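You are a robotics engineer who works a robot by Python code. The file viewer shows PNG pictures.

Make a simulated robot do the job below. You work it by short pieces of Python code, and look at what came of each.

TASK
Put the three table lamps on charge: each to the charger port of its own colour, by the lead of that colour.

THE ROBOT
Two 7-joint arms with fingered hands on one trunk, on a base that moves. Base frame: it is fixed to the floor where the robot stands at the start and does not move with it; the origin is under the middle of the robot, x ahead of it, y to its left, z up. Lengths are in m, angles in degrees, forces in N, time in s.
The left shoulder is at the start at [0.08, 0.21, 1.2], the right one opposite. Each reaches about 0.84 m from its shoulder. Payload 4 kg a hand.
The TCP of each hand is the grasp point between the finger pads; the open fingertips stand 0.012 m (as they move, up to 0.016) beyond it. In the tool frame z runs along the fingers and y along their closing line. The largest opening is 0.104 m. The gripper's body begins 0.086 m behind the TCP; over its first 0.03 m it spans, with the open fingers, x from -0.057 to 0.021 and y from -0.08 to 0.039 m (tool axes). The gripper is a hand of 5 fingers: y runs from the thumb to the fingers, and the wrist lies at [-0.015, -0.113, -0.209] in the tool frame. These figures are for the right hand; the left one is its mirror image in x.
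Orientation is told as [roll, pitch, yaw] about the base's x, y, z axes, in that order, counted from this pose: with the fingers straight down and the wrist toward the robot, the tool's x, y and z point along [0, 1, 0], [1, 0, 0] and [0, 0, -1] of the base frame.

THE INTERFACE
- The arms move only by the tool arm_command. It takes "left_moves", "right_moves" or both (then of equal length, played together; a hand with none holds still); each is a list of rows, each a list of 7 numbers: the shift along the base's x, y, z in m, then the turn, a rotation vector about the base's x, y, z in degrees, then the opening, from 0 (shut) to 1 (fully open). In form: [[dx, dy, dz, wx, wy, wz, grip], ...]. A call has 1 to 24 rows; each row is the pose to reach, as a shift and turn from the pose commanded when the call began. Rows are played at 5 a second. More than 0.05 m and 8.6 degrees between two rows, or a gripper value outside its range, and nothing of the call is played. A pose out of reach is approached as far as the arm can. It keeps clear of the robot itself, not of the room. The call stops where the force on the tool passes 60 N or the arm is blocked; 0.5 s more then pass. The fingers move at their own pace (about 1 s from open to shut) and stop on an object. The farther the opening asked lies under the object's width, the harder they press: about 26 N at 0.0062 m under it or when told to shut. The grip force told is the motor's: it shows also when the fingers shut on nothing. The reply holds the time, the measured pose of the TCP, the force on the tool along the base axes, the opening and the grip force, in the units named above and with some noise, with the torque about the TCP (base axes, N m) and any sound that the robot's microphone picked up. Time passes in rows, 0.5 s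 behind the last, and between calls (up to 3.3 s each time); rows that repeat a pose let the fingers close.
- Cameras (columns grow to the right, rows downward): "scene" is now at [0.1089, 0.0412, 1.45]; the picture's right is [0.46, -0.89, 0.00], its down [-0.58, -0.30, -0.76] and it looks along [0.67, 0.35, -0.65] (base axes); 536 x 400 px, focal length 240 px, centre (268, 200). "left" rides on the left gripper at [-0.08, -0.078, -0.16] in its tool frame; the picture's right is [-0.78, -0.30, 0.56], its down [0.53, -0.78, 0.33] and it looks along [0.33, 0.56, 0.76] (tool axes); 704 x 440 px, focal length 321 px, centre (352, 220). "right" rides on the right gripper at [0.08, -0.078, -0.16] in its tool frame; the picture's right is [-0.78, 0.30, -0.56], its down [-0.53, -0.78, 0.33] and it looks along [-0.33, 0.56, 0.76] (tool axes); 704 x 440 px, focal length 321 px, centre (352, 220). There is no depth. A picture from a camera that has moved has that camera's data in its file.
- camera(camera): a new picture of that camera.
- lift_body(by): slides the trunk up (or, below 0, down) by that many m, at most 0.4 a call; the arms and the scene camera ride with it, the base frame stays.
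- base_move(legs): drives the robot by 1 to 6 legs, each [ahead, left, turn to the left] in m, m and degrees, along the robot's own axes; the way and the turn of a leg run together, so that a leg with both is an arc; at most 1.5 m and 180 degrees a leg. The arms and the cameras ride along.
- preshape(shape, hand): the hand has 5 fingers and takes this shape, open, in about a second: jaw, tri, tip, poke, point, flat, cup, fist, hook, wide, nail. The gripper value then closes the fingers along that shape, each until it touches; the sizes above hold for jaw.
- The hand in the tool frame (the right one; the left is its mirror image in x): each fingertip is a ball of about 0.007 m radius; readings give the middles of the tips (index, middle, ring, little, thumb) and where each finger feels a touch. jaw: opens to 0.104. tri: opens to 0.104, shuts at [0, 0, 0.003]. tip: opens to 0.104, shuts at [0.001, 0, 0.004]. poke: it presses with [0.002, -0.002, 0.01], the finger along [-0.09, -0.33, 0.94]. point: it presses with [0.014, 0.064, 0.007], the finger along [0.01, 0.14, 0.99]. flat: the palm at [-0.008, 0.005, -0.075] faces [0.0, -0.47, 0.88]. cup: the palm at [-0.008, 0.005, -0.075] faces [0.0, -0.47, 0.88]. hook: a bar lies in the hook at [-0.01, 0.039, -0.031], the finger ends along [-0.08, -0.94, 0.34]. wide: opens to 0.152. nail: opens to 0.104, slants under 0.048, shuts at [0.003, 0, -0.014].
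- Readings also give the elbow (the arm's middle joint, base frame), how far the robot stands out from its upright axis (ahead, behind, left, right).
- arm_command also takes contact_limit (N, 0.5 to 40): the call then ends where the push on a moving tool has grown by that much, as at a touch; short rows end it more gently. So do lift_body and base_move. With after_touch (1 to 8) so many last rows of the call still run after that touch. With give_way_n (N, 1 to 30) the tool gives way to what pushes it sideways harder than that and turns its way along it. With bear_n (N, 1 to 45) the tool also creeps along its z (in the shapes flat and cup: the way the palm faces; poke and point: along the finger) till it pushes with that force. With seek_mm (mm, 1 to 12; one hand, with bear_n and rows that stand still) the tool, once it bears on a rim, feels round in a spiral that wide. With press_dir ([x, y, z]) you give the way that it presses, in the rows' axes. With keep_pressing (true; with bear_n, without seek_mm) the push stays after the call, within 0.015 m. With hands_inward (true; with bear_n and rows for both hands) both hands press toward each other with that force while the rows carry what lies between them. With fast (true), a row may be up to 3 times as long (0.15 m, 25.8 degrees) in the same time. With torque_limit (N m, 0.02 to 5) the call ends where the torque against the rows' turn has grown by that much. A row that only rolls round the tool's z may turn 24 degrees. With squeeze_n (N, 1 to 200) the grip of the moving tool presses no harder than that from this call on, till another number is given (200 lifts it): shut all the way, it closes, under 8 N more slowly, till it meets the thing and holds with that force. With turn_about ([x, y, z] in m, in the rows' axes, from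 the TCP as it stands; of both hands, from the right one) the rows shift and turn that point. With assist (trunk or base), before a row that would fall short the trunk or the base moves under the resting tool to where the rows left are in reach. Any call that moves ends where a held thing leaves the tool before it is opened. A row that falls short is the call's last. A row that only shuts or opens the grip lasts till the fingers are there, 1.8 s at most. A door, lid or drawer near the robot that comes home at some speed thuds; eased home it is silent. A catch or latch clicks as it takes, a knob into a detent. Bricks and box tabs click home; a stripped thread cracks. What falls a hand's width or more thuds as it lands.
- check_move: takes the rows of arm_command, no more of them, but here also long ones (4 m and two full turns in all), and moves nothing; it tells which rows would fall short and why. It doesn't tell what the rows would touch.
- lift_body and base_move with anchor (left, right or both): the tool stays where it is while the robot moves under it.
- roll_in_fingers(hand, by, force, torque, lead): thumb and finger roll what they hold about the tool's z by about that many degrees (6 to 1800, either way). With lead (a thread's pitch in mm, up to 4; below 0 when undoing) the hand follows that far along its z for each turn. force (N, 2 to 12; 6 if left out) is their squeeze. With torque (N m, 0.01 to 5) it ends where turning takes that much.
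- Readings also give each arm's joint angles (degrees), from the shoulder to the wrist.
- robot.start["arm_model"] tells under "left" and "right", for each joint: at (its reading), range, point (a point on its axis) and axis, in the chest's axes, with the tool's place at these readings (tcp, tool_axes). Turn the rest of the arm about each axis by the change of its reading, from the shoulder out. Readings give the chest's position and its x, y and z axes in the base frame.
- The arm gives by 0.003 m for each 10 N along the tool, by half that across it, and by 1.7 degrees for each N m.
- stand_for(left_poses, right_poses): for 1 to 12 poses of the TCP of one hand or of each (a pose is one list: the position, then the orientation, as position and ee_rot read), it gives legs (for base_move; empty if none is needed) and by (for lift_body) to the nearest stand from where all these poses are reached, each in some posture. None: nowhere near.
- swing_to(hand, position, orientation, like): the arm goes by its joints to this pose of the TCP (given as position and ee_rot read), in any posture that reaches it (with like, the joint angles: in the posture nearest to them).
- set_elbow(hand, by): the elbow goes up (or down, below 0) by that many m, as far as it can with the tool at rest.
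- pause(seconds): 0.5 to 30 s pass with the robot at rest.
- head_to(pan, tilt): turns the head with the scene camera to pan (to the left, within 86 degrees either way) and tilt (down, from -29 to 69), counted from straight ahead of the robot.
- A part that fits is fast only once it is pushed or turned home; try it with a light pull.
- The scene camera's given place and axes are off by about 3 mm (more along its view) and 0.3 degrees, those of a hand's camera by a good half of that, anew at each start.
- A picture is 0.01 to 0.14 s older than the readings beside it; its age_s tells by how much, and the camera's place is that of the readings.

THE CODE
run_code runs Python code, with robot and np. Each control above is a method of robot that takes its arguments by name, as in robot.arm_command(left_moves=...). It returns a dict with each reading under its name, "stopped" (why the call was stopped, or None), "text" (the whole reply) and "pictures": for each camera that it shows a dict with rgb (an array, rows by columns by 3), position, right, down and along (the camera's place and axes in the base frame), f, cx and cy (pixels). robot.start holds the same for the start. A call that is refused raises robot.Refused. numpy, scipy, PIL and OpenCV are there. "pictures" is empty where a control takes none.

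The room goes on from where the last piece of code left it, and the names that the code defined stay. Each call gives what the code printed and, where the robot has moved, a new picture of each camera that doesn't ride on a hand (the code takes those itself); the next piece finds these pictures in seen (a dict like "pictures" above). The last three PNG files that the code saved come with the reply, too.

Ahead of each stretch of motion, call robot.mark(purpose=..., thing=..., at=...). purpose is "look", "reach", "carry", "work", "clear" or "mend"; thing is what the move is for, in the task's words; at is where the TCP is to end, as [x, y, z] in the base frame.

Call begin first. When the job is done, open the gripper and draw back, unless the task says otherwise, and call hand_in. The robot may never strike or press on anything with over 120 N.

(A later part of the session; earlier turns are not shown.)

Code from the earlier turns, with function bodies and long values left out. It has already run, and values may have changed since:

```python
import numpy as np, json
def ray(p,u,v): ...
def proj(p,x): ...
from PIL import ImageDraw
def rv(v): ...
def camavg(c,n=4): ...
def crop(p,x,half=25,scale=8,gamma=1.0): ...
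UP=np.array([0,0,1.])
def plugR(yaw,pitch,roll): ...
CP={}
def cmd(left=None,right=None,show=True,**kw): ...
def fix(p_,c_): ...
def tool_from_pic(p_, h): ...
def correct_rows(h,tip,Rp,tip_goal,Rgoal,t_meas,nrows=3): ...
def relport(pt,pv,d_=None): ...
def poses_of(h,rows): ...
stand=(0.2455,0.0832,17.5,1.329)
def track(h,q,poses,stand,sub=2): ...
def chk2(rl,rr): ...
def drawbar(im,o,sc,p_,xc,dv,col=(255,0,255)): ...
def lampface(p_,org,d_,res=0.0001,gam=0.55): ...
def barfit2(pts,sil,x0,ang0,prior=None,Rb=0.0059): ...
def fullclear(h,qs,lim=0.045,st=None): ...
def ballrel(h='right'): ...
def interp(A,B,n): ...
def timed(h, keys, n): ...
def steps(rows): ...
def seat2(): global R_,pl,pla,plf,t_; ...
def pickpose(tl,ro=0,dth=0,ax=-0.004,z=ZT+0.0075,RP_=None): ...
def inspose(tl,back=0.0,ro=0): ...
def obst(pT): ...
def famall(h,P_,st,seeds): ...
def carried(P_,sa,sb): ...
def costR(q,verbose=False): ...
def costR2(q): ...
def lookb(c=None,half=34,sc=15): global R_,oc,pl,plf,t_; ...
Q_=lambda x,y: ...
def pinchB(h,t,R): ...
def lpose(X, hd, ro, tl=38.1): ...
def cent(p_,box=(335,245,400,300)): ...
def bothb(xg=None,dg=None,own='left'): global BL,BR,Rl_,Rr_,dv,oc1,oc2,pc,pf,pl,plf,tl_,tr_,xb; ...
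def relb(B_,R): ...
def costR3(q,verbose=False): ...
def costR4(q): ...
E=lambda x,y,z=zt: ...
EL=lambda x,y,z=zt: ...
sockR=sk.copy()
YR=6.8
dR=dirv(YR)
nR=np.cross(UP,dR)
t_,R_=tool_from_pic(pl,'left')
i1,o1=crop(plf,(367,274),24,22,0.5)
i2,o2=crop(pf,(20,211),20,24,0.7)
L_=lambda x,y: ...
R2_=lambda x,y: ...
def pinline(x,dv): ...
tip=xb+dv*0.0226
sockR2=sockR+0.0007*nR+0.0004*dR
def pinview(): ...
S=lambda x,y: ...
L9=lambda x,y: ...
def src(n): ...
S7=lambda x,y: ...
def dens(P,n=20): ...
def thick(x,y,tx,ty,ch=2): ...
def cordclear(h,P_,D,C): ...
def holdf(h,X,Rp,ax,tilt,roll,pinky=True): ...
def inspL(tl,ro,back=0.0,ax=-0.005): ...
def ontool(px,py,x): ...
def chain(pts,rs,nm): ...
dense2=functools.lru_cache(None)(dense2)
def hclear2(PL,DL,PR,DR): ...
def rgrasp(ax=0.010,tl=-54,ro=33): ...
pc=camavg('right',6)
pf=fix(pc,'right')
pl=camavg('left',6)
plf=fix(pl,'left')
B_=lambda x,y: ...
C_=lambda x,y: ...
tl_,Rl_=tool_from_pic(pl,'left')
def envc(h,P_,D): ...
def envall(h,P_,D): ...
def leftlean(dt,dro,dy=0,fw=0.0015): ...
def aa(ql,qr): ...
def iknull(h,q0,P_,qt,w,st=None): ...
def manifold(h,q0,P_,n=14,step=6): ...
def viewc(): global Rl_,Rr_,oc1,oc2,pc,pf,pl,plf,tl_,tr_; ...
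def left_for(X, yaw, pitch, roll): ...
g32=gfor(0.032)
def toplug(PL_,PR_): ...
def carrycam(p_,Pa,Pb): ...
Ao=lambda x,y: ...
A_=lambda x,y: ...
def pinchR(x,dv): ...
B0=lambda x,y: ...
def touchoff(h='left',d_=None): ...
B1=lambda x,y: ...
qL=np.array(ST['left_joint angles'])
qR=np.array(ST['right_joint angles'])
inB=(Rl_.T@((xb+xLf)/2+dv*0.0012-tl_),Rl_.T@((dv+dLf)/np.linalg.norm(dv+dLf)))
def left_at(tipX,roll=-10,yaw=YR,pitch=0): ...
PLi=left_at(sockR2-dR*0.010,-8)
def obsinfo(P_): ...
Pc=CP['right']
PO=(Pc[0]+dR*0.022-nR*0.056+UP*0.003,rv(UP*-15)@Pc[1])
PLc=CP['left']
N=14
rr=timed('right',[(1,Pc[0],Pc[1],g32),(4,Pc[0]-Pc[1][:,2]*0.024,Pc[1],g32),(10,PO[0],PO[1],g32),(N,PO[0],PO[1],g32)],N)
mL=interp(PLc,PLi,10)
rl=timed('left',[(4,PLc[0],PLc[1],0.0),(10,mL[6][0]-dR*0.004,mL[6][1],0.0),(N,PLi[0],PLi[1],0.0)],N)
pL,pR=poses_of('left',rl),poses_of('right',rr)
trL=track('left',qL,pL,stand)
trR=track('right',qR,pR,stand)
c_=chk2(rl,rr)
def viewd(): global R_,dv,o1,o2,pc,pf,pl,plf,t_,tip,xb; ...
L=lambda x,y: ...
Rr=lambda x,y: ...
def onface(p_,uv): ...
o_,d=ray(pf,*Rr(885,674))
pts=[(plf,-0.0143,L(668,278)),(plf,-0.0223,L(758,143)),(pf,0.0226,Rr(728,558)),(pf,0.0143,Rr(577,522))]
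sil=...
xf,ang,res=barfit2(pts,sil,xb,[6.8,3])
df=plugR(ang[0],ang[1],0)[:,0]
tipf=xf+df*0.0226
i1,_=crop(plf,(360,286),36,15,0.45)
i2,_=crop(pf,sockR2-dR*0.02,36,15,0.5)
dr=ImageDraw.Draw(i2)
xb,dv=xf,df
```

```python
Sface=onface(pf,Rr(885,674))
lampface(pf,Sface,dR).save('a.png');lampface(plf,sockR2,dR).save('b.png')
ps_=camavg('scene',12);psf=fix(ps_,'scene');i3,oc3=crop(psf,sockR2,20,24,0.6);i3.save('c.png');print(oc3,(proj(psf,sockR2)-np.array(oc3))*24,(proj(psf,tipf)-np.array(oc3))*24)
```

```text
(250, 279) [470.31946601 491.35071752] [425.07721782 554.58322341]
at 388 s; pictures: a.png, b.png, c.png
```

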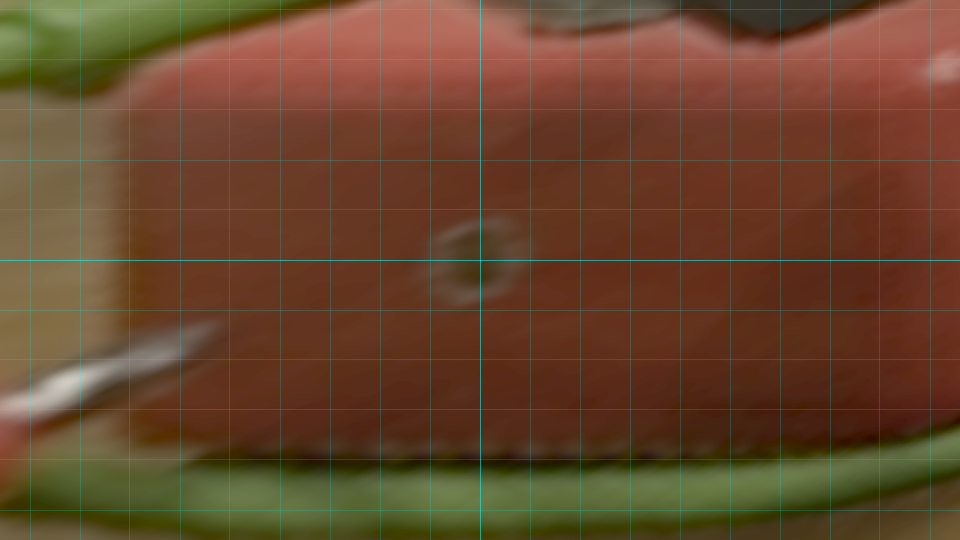

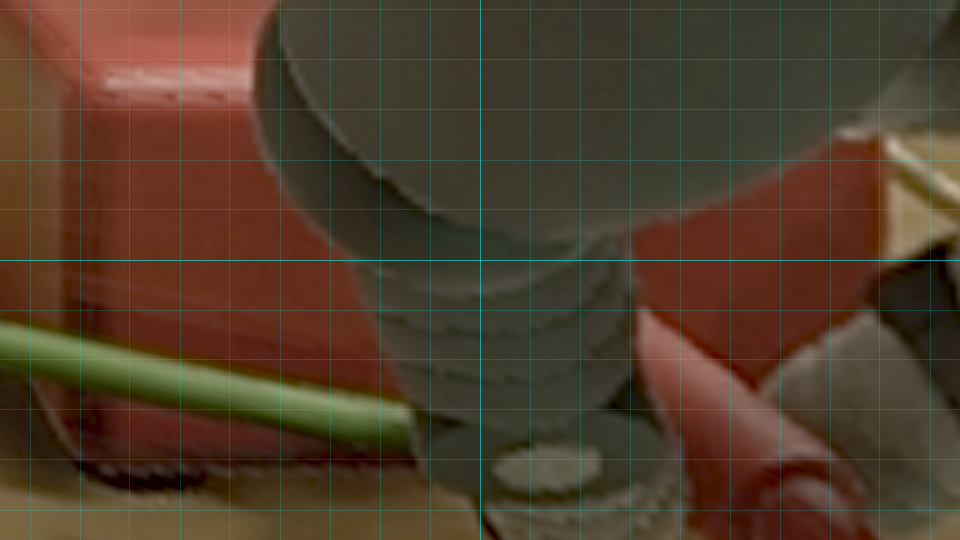

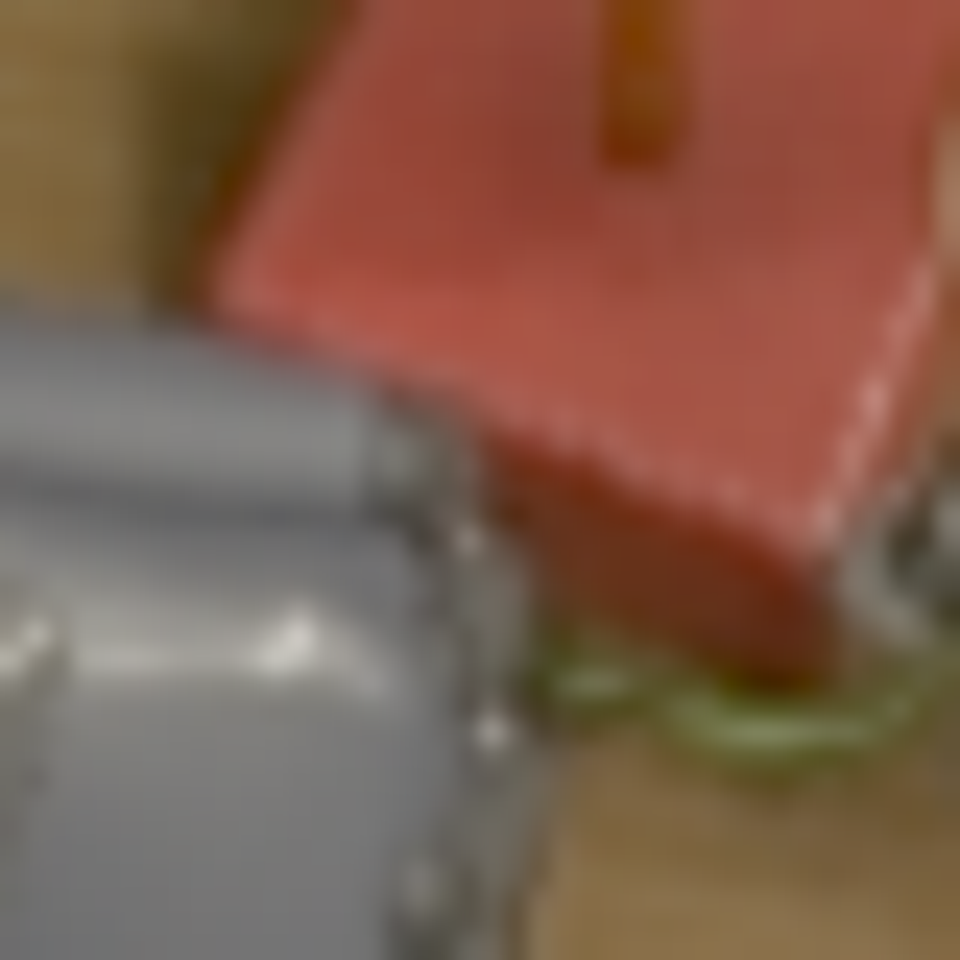

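```python
S_=sockR2-nR*0.0005-UP*0.0003
def aligncam(p_,uv,X):
    o_,d=ray(p_,*uv);q=dict(p_);e=X-(o_+d*((X-o_)@d)/(d@d));q['position']=np.array(p_['position'])+e;return q,e
pfa,e=aligncam(pf,Rr(885,674),S_);print(e*1e3)
pts=[(plf,-0.0143,L(668,278)),(plf,-0.0223,L(758,143)),(pfa,0.0226,Rr(728,558)),(pfa,0.0143,Rr(577,522))]
sil=[(plf,L(*a)) for a in((525,225),(430,375),(335,540),(780,355),(725,455))]+[(pfa,Rr(*a)) for a in((420,362),(600,410),(420,597),(530,627),(60,507))]
xf,ang,res=barfit2(pts,sil,xb,[6.8,3]);df=plugR(ang[0],ang[1],0)[:,0];tipf=xf+df*0.0226
print(ang,res,relport(tipf,S_,dR));xb,dv=xf,df;ballrel('left')
# direction alone, from the silhouettes of each camera
def plane(p_,a,b): n=np.cross(ray(p_,*a)[1],ray(p_,*b)[1]);return n/np.linalg.norm(n)
nl=plane(plf,L(758,143),(np.array(L(430,375))+np.array(L(725,455))+np.array([-0.9,1.2]))/2)
from scipy.ndimage import map_coordinates
def edgeline(p_,a,b,ch,n=9,w=2.5):
    a,b=np.array(a),np.array(b);t=(b-a)/np.linalg.norm(b-a);nn=np.array([-t[1],t[0]]);s=np.linspace(-w,w,51);img=p_['rgb'].astype(float)@np.array(ch);out=[]
    for f in np.linspace(0,1,n):
        c=a+(b-a)*f;pr=map_coordinates(img,[c[1]+nn[1]*s-0.5,c[0]+nn[0]*s-0.5],order=3);g=np.abs(np.gradient(pr));k=g>0.6*g.max();out.append(c+nn*(s[k]*g[k]).sum()/g[k].sum())
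    return out
e1=edgeline(plf,L(425,385),L(345,525),[0,1,0.5]);e2=edgeline(plf,L(778,365),L(732,445),[0,1,0.5],5)
e3=edgeline(pfa,Rr(430,365),Rr(530,392),[1,-1.2,0],5);e4=edgeline(pfa,Rr(425,598),Rr(515,622),[1,-1.2,0],5)
sil2=[(plf,u) for u in e1+e2]+[(plf,L(525,225))]+[(pfa,u) for u in e3+e4]+[(pfa,Rr(60,507))]
x2,a2,res=barfit2(pts,sil2,xb,ang);print(a2,res,relport(x2+plugR(a2[0],a2[1],0)[:,0]*0.0226,S_,dR))
```

```text
[-0.7029151   0.22400648  0.00448944]
[12.01019202  4.19025425] [-0.1 -0.3 -0.6  0.2 -0.6 -0.1  0.2 -0.1 -0.1  0.  -0.3 -0.7 -0.  -0.4 -0.4 -0.4 -0.3 -0.5] [-10.87   2.16   1.9 ]
  ball along/left/up -5.6 -10.9 0.9
  ball along/left/up -2.3 11.5 0.5
[12.69906137  4.2182419 ] [ 0.1 -0.1 -0.5  0.3 -0.6 -0.2  0.2 -0.1 -0.   0.   0.  -0.2 -0.1  0.1  0.  -0.2 -0.1 -0.   0.  -0.1 -0.1 -0.3  0.  -0.2 -0.2 -0.3 -0.3 -0.2 -0.3 -0.3 -0.1
 -0.2 -0.4 -0.7] [-10.77   2.63   1.8 ]
at 388 s; pictures: none, as the robot has not moved
```

```python
xf=(xf+x2)/2;ang=(ang+a2)/2;df=plugR(ang[0],ang[1],0)[:,0];tipf=xf+df*0.0226;inB=(R_.T@(xf-t_),R_.T@df)
rows=correct_rows('left',tipf,plugR(ang[0],ang[1],0),S_-dR*0.0038+nR*0.0003,plugR(YR+1.0,0,0),t_,4)
CP['left']=(t_.copy(),CP['left'][1]);print(np.round(rows[-1],4),envall('left',poses_of('left',rows)[-1],0.023))
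r=cmd(left=rows,squeeze_n=5)
viewd()
```

```text
[ 0.0071  0.001   0.0002 -0.7358  4.1405 -4.5526  0.    ] {'red base': (21.9, 'ttip'), 'table': (14.7, 'ttip')}
t 389.5 stopped: None {}
  left [0.5533, 0.4133, 0.8477] [30.2, -8.5, -88.4] F [1.5, -0.5, -0.2] T [-0.02, 0.01, -0.02] w 0.003 gf 5.0
     q [-16.9, -7.9, 42.2, 98.4, 58.9, -88.6, -124.3] elbowT [-0.327  0.602  0.985] tips [-0.0015, 0.0114, 0.0048] [-0.0001, -0.011, 0.0034]
   >> left_touch: [[-0.0008, 0.0061, 0.0036], -, -, -, [0.0, -0.0058, 0.005]]
   >> left joints allow a turn about the tool's z of: [70.0, -100.0]
pred [-3.72 -0.76 -1.1 ] 7.9 -0.2
(324, 250) (247, 292)
at 390 s; pictures: scene, a.png, b.png, c.png
```

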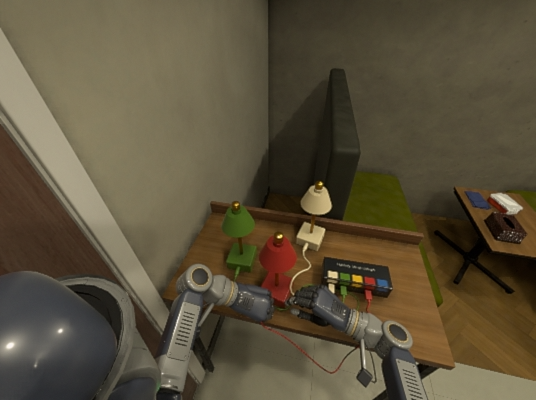

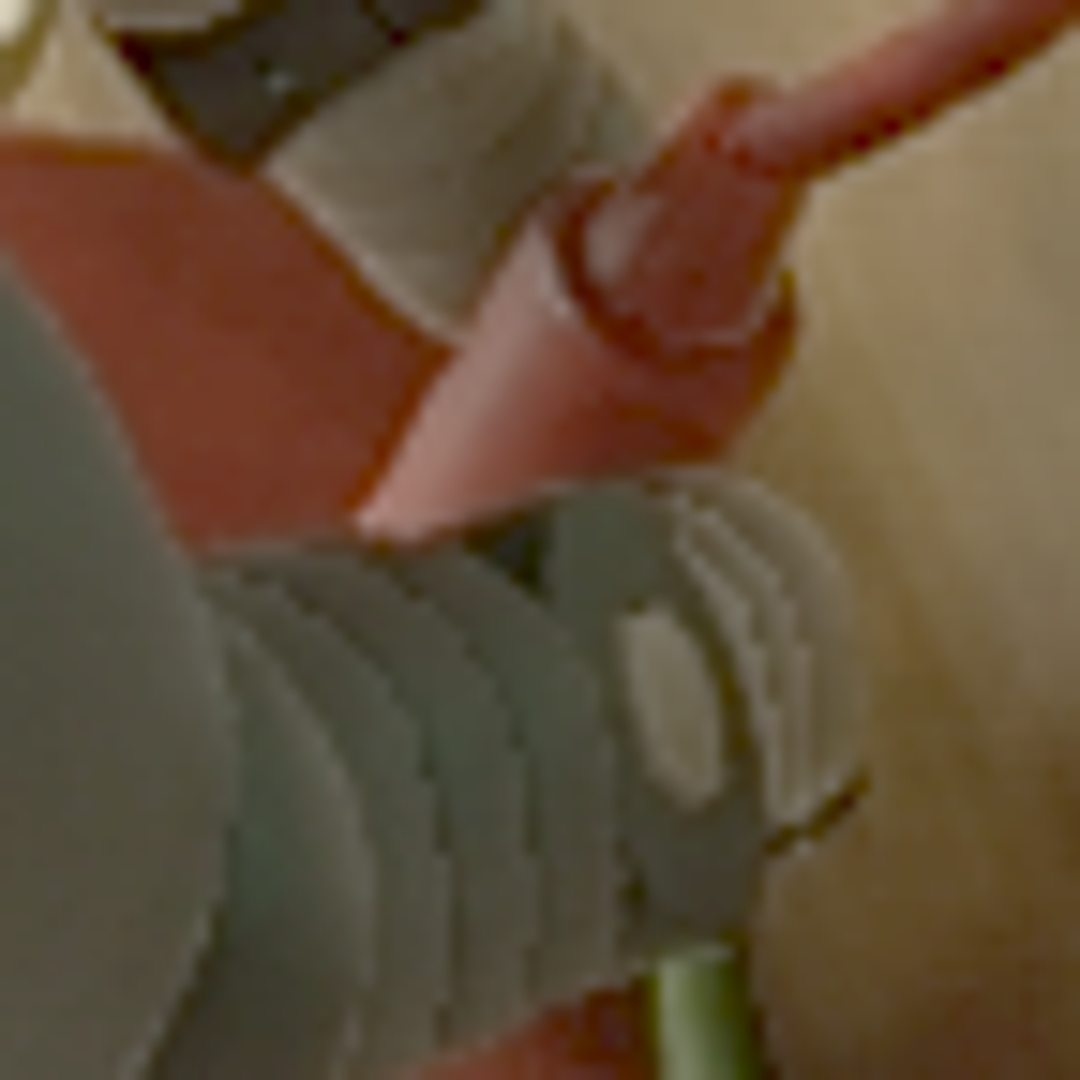

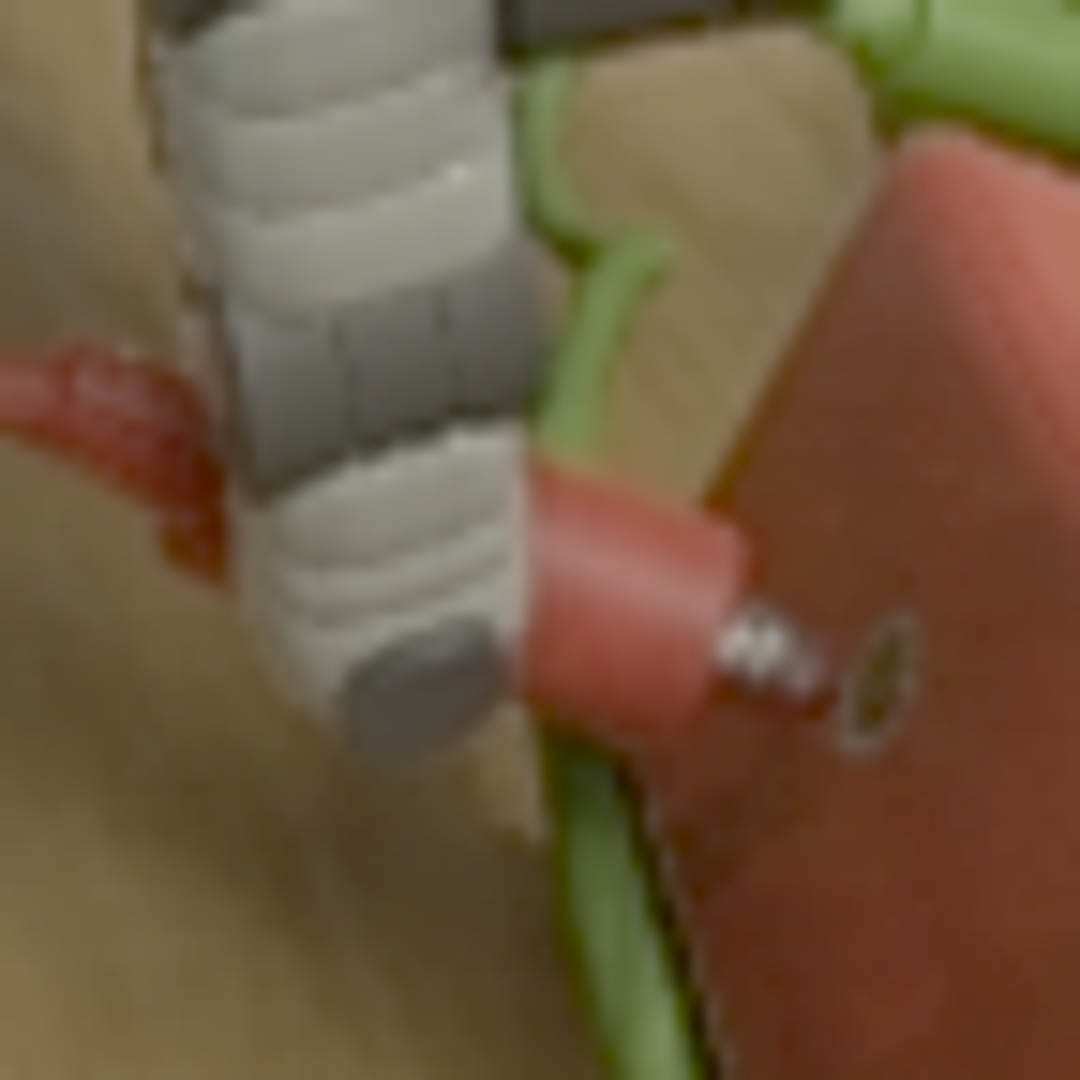

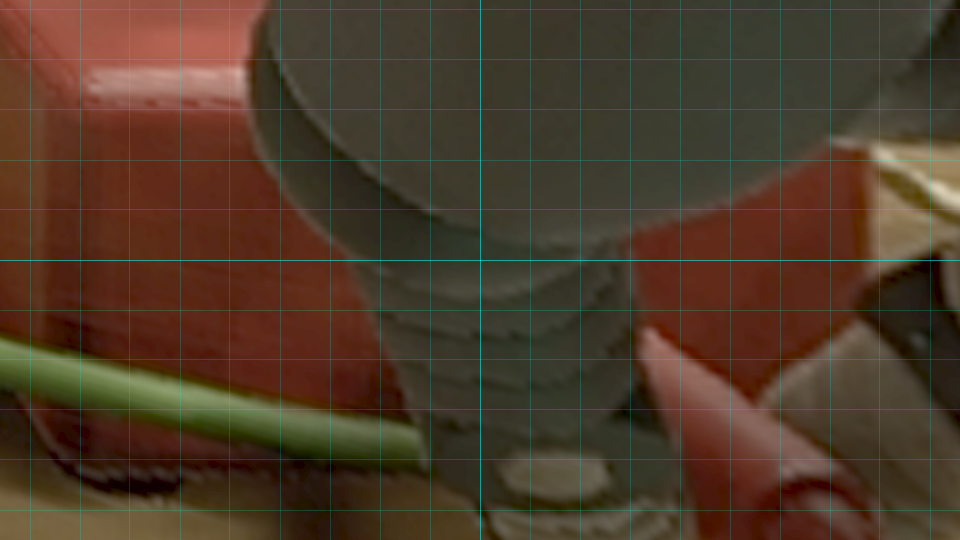

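```python
S2_=S_+nR*0.00075-UP*0.0006
pfa,e=aligncam(pf,Rr(880,686),S2_);print(e*1e3)
pts=[(plf,-0.0143,L(672,272)),(plf,-0.0223,L(763,130)),(pfa,0.0226,Rr(820,685)),(pfa,0.0143,Rr(697,635)),(pfa,-0.0223,Rr(72,393))]
e1=edgeline(plf,L(435,378),L(368,500),[0,1,0.5]);e2=edgeline(plf,L(782,360),L(738,435),[0,1,0.5],5)
e3=edgeline(pfa,Rr(550,468),Rr(690,512),[1,-1.2,0],6);e4=edgeline(pfa,Rr(535,700),Rr(610,728),[1,-1.2,0],4)
sil=[(plf,u) for u in e1[::2]+e2[::2]]+[(plf,L(530,222))]+[(pfa,u) for u in e3+e4]+[(pfa,Rr(190,572))]
xf,ang,res=barfit2(pts,sil,xb,[7,0]);df=plugR(ang[0],ang[1],0)[:,0];tipf=xf+df*0.0226
print(ang,res,relport(tipf,S2_,dR));xb,dv=xf,df;ballrel('left')
i1,_=crop(plf,(360,286),36,15,0.45);i2,oo2=crop(pfa,(298,335),18,30,0.5);i2.save('c.png');drawbar(i1,o1,15,plf,xf,df);drawbar(i2,oo2,30,pfa,xf,df);dr=ImageDraw.Draw(i2)
for rad in (0.0026,0.004): dr.line([tuple((proj(pfa,S2_+rad*(np.cos(a)*nR+np.sin(a)*UP))-np.array(oo2))*30) for a in np.linspace(0,6.283,30)],fill=(0,255,255))
dr.line([tuple((proj(pfa,S2_-dR*s)-np.array(oo2))*30) for s in (0,0.02)],fill=(255,255,0))
i1.save('a.png');i2.save('b.png')
```

```text
[-0.92187     0.20472652 -0.23572237]
[ 9.48187082 -0.67916641] [-0.2  0.  -1.   0.7 -0.  -0.1 -0.6 -0.1 -0.9  0.5  0.   0.  -0.1 -0.2 -0.1 -0.   0.  -0.2 -0.1 -0.1 -0.3 -0.2 -0.2 -0.3 -0.2 -0.5 -0.6 -0.3  0.1 -0.6] [-3.37 -0.41 -0.88]
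  ball along/left/up -6.5 -11.3 1.2
  ball along/left/up -2.9 10.8 -0.2
at 390 s; pictures: c.png, a.png, b.png
```

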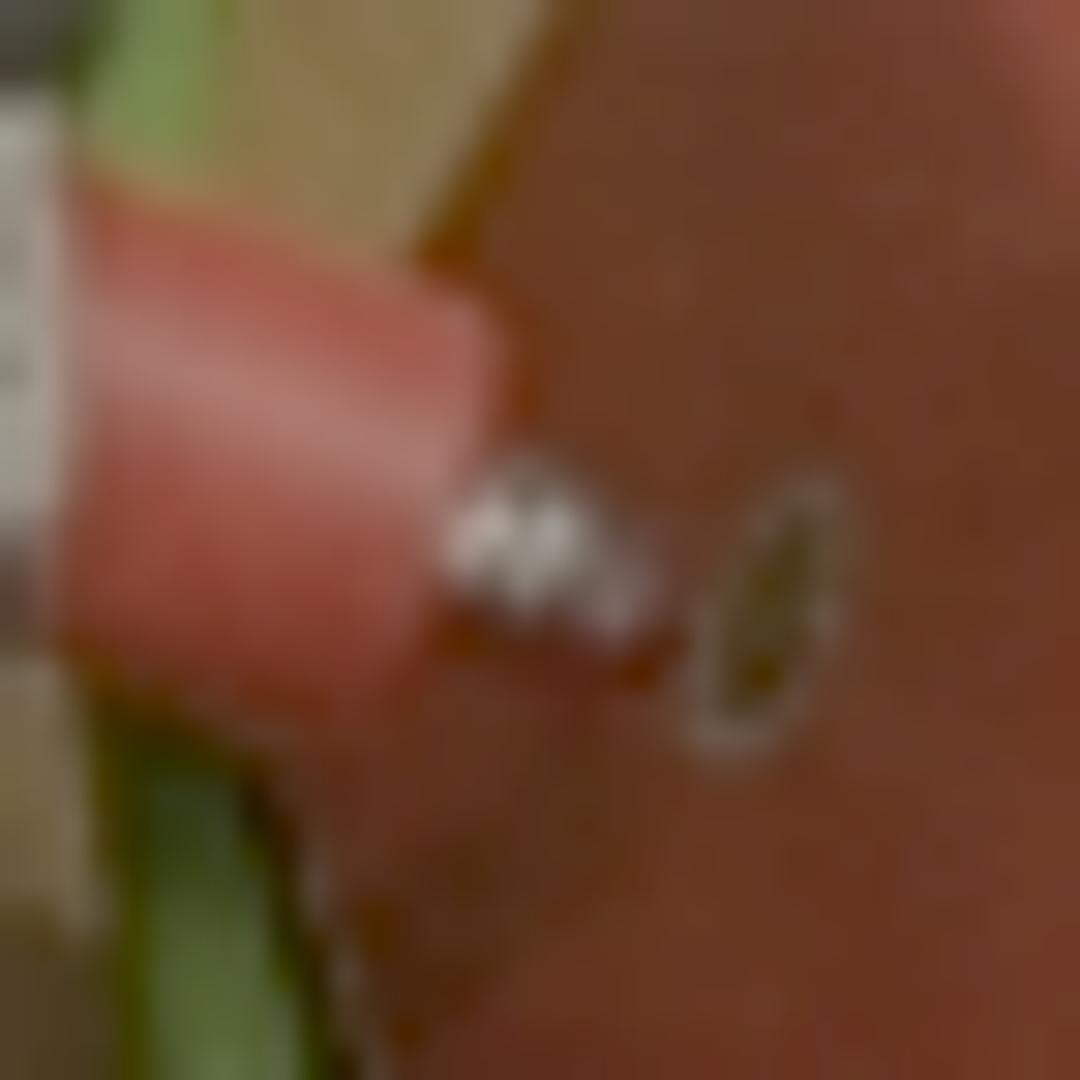

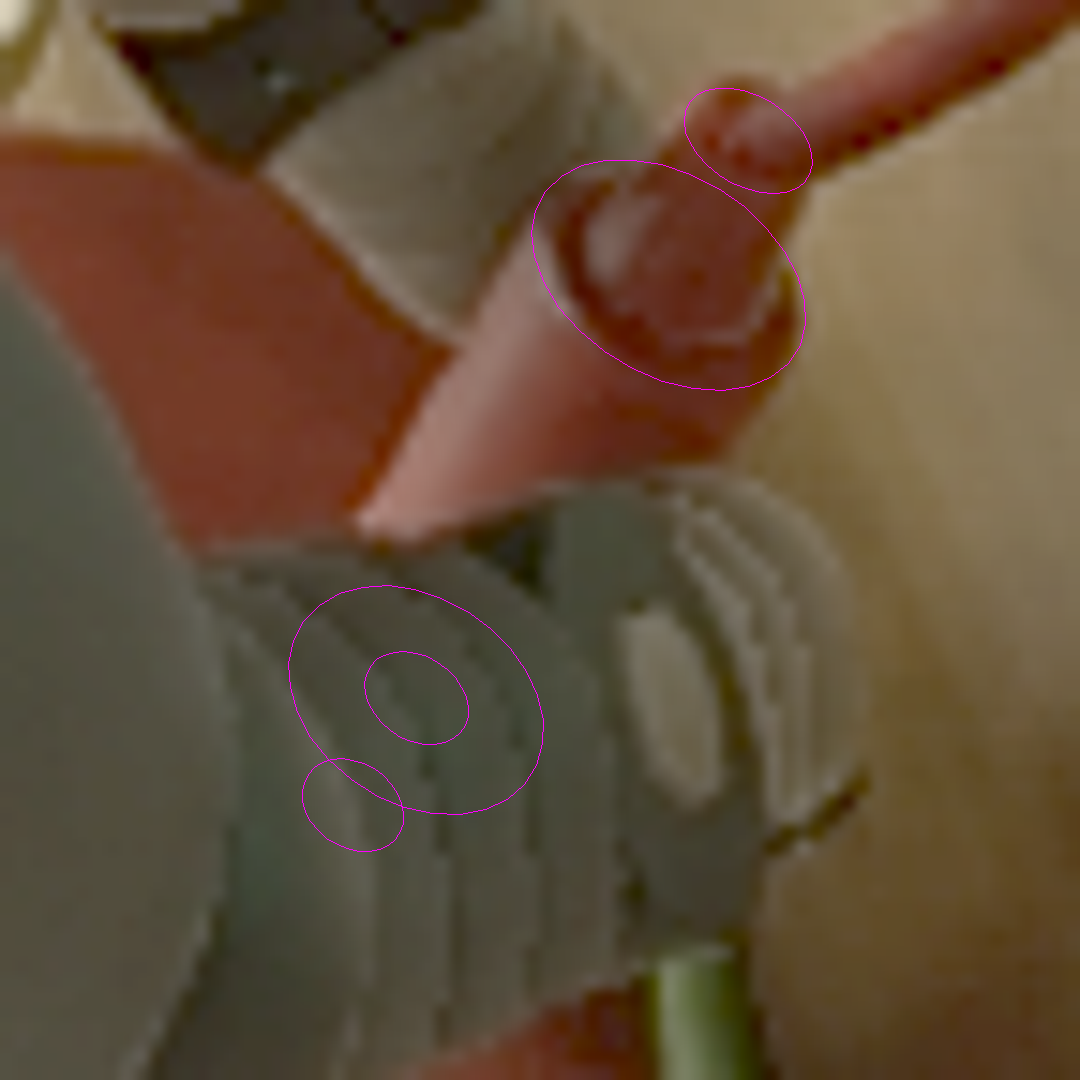

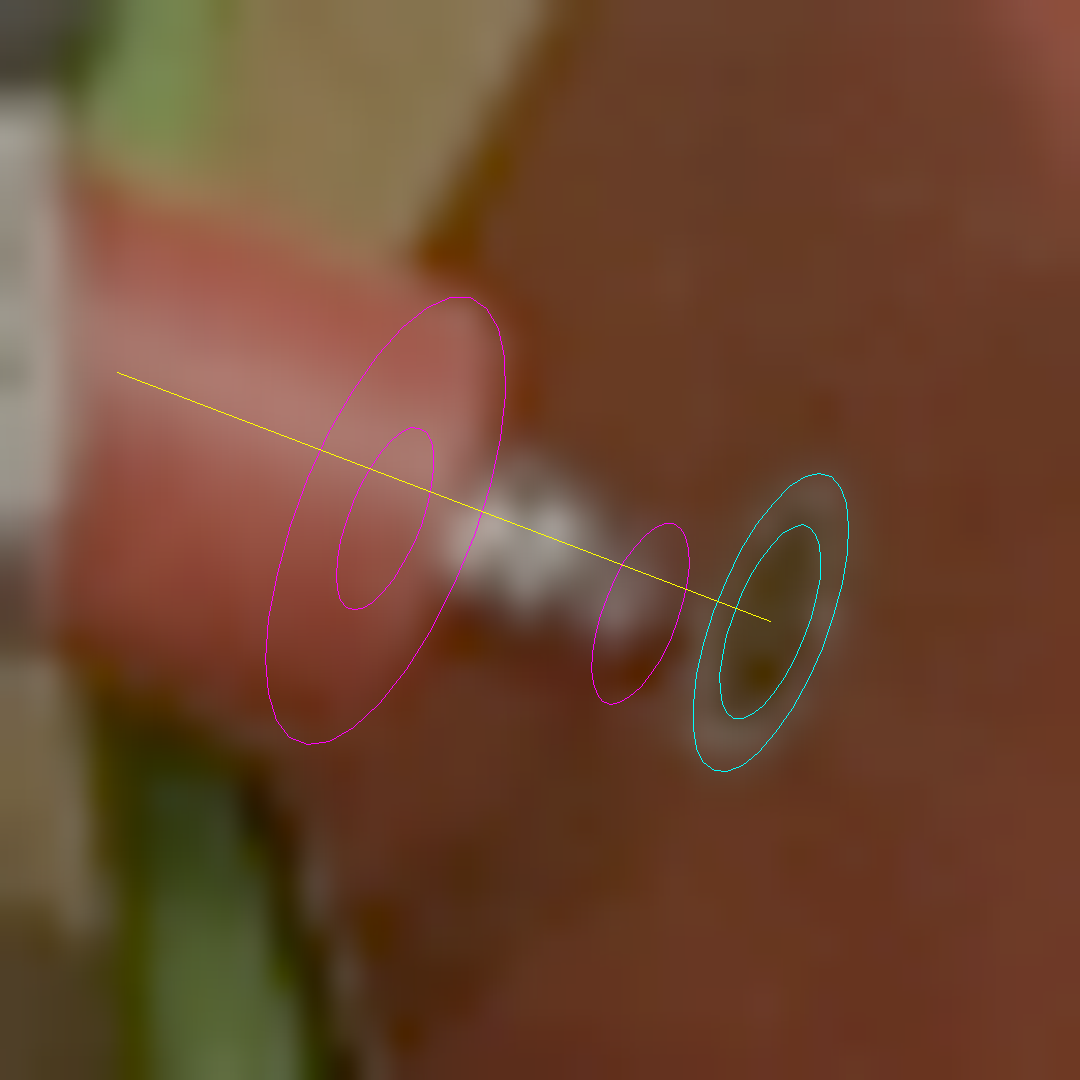

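```python
inB=(R_.T@(xf-t_),R_.T@df)
w=np.array(correct_rows('left',tipf,plugR(ang[0],0,0),tipf+nR*0.0003+UP*0.00075,plugR(ang[0]-1.5,0,0),t_,1)[0])
rows=[list(w[:3]+dR*s)+list(w[3:]) for s in (0.0004,0.0016,0.0028,0.004,0.005,0.006,0.007)]
robot.mark(purpose='work',thing="red lead's round plug into the red lamp's socket",at=list(map(float,CP['left'][0]+dR*0.012)))
r=cmd(left=rows,contact_limit=2.2)
def viewe():
    viewd();i2,oo2=crop(pf,(290,333),27,20,0.5);dr=ImageDraw.Draw(i2);ds=proj(pfa,S2_)-proj(pf,S2_)
    dr.line([tuple((proj(pf,S2_-dR*s)+ds-np.array(oo2))*20) for s in (0,0.04)],fill=(255,255,0))
    dr.line([tuple((proj(pf,S2_+0.0059*(np.cos(a)*nR+np.sin(a)*UP))+ds-np.array(oo2))*20) for a in np.linspace(0,6.283,30)],fill=(0,255,255));i2.save('b.png');print(oo2)
viewe()
```

```text
t 391.5 stopped: stopped in row 7 (left hand): the force on the tool changed by as much as was asked; the commanded pose now lies on the row's line, as far along as the tool got {}
  left [0.5577, 0.4156, 0.8489] [30.6, -8.4, -89.8] F [-0.7, -0.6, 0.3] T [0.02, 0.02, -0.04] w 0.0037 gf 4.4
     q [-16.7, -5.6, 43.3, 97.1, 57.5, -91.0, -125.8] elbowT [-0.314  0.597  0.981] tips [-0.0015, 0.0114, 0.0048] [0.0002, -0.0114, 0.0037]
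   >> left_touch: [[-0.0005, 0.0064, 0.0035], -, -, -, [0.0001, -0.0064, 0.0049]]
   >> left joints allow a turn about the tool's z of: [70.0, -100.0]
   >> stopped in row 7 (left hand): the force on the tool changed by as much as was asked; the commanded pose now lies on the row's line, as far along as the tool got
pred [ 0.68 -0.24  0.12] 8.1 -0.4
(324, 250) (247, 292)
(263, 306)
at 392 s; pictures: scene, a.png, c.png, b.png
```

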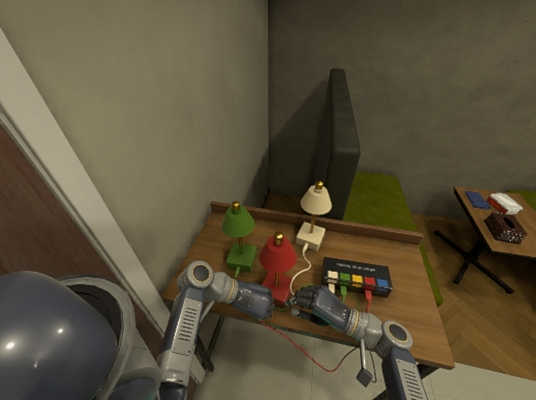

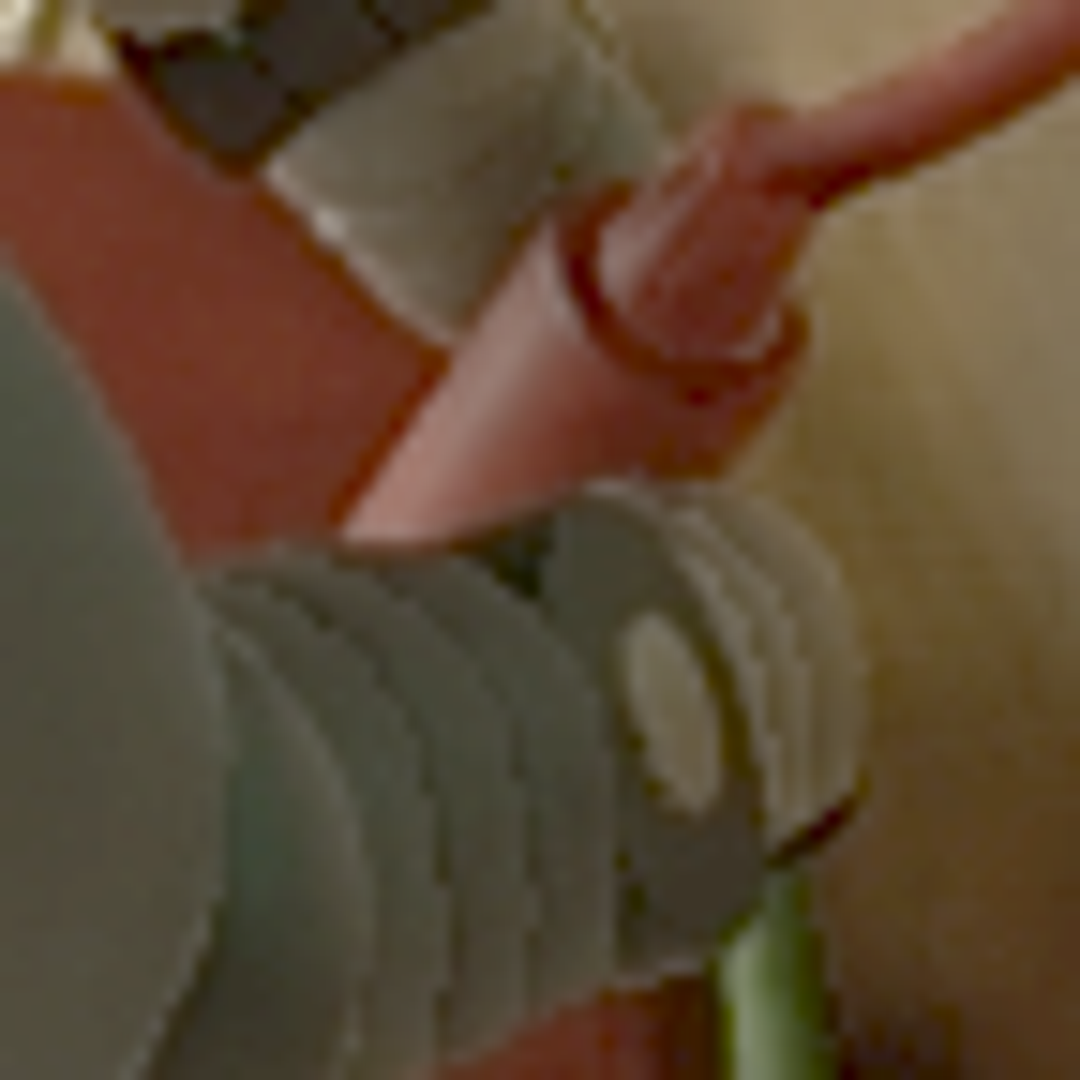

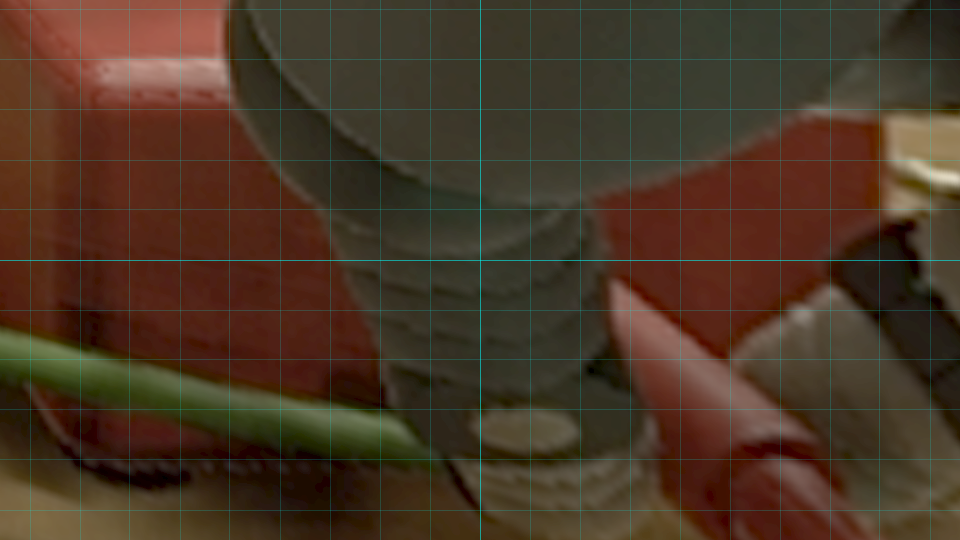

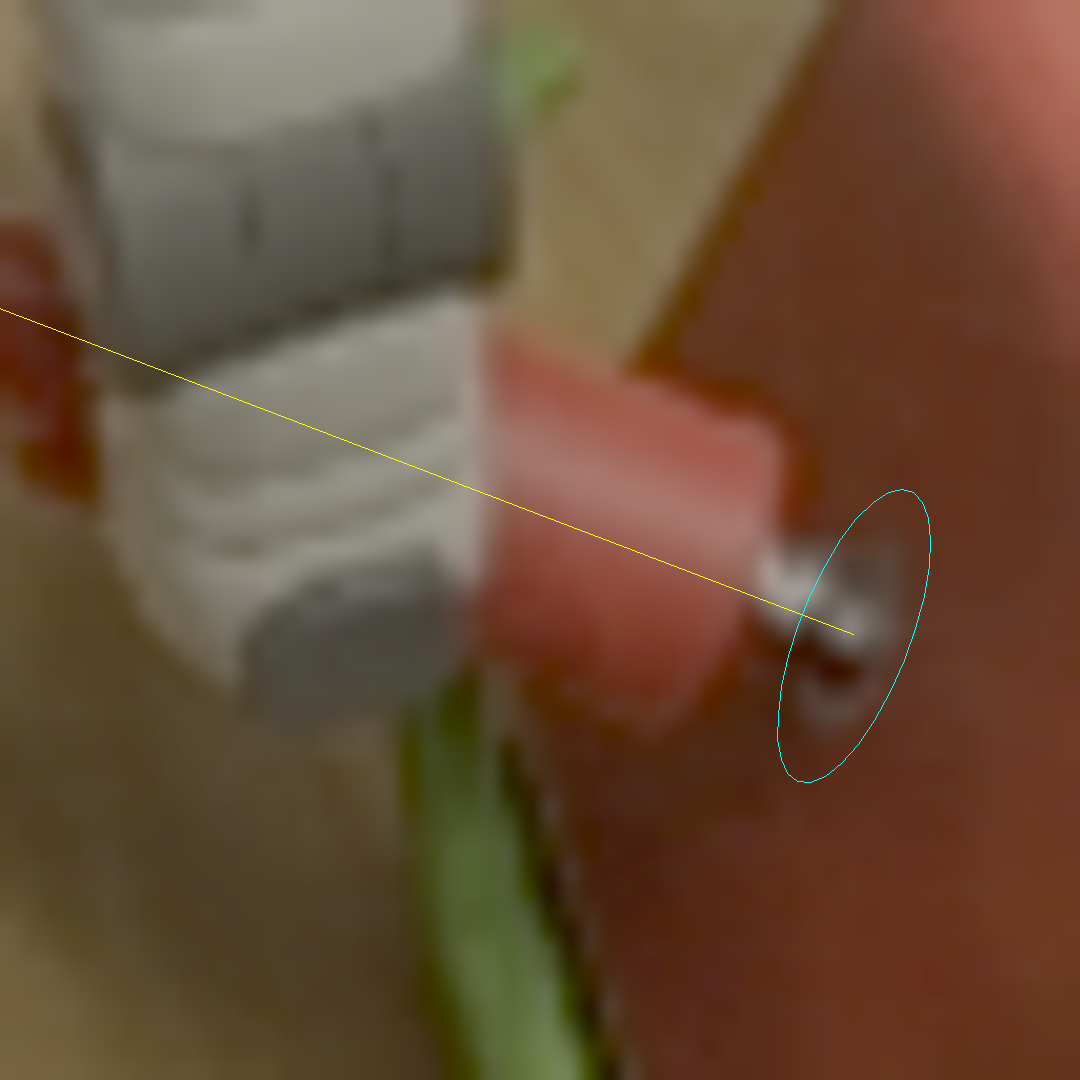

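```python
Sn=sockR+nR*(0.0002-0.0005)+dR*0.0004+UP*(0.0)   # this left picture: face edges 57/882, top 100, bottom 465
pfb,e=aligncam(pf,proj(pfa,S2_),Sn)
Q=lambda x,y:(263+x/20,306+y/20)
pts=[(plf,-0.0143,L(682,285)),(plf,-0.0223,L(778,152)),(pfb,0.0143,Q(712,568))]
e1=edgeline(plf,L(440,378),L(355,515),[0,1,0.5]);e2=edgeline(plf,L(795,372),L(735,455),[0,1,0.5],5)
e3=edgeline(pfb,Q(505,330),Q(610,372),[1,-1.2,0],5);e4=edgeline(pfb,Q(660,392),Q(750,420),[0,1,0],4)
sil=[(plf,u) for u in e1[::2]+e2[::2]]+[(plf,L(540,228))]+[(pfb,u) for u in e3+e4]+[(pfb,Q(50,492)),(pfb,Q(500,660)),(pfb,Q(640,718))]
xf,ang,res=barfit2(pts,sil,xb,[7,0]);df=plugR(ang[0],ang[1],0)[:,0];tipf=xf+df*0.0226
print(ang,res,'tip',relport(tipf,Sn,dR),'centre',relport(xf,Sn,dR))
i2,oo2=crop(pfb,(300,336),13,40,0.5);i2.save('c.png');drawbar(i2,oo2,40,pfb,xf,df);dr=ImageDraw.Draw(i2)
for rad in (0.0026,0.004): dr.line([tuple((proj(pfb,Sn+rad*(np.cos(a)*nR+np.sin(a)*UP))-np.array(oo2))*40) for a in np.linspace(0,6.283,30)],fill=(0,255,255))
i2.save('b.png');i1,_=crop(plf,(360,286),36,15,0.45);drawbar(i1,o1,15,plf,xf,df).save('a.png')
```

```text
[6.57704947 1.21018816] [-0.1 -0.3 -0.8  0.1 -0.5  0.1 -0.2  0.  -0.1 -0.  -0.  -1.3  0.2  0.2 -0.  -0.3  0.  -0.1 -0.1 -0.1  0.1 -0.1 -0.4 -0.  -0.8 -0.3  0.1] tip [ 1.06 -0.18  0.51] centre [-21.54  -0.1    0.03]
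at 392 s; pictures: c.png, b.png, a.png
```

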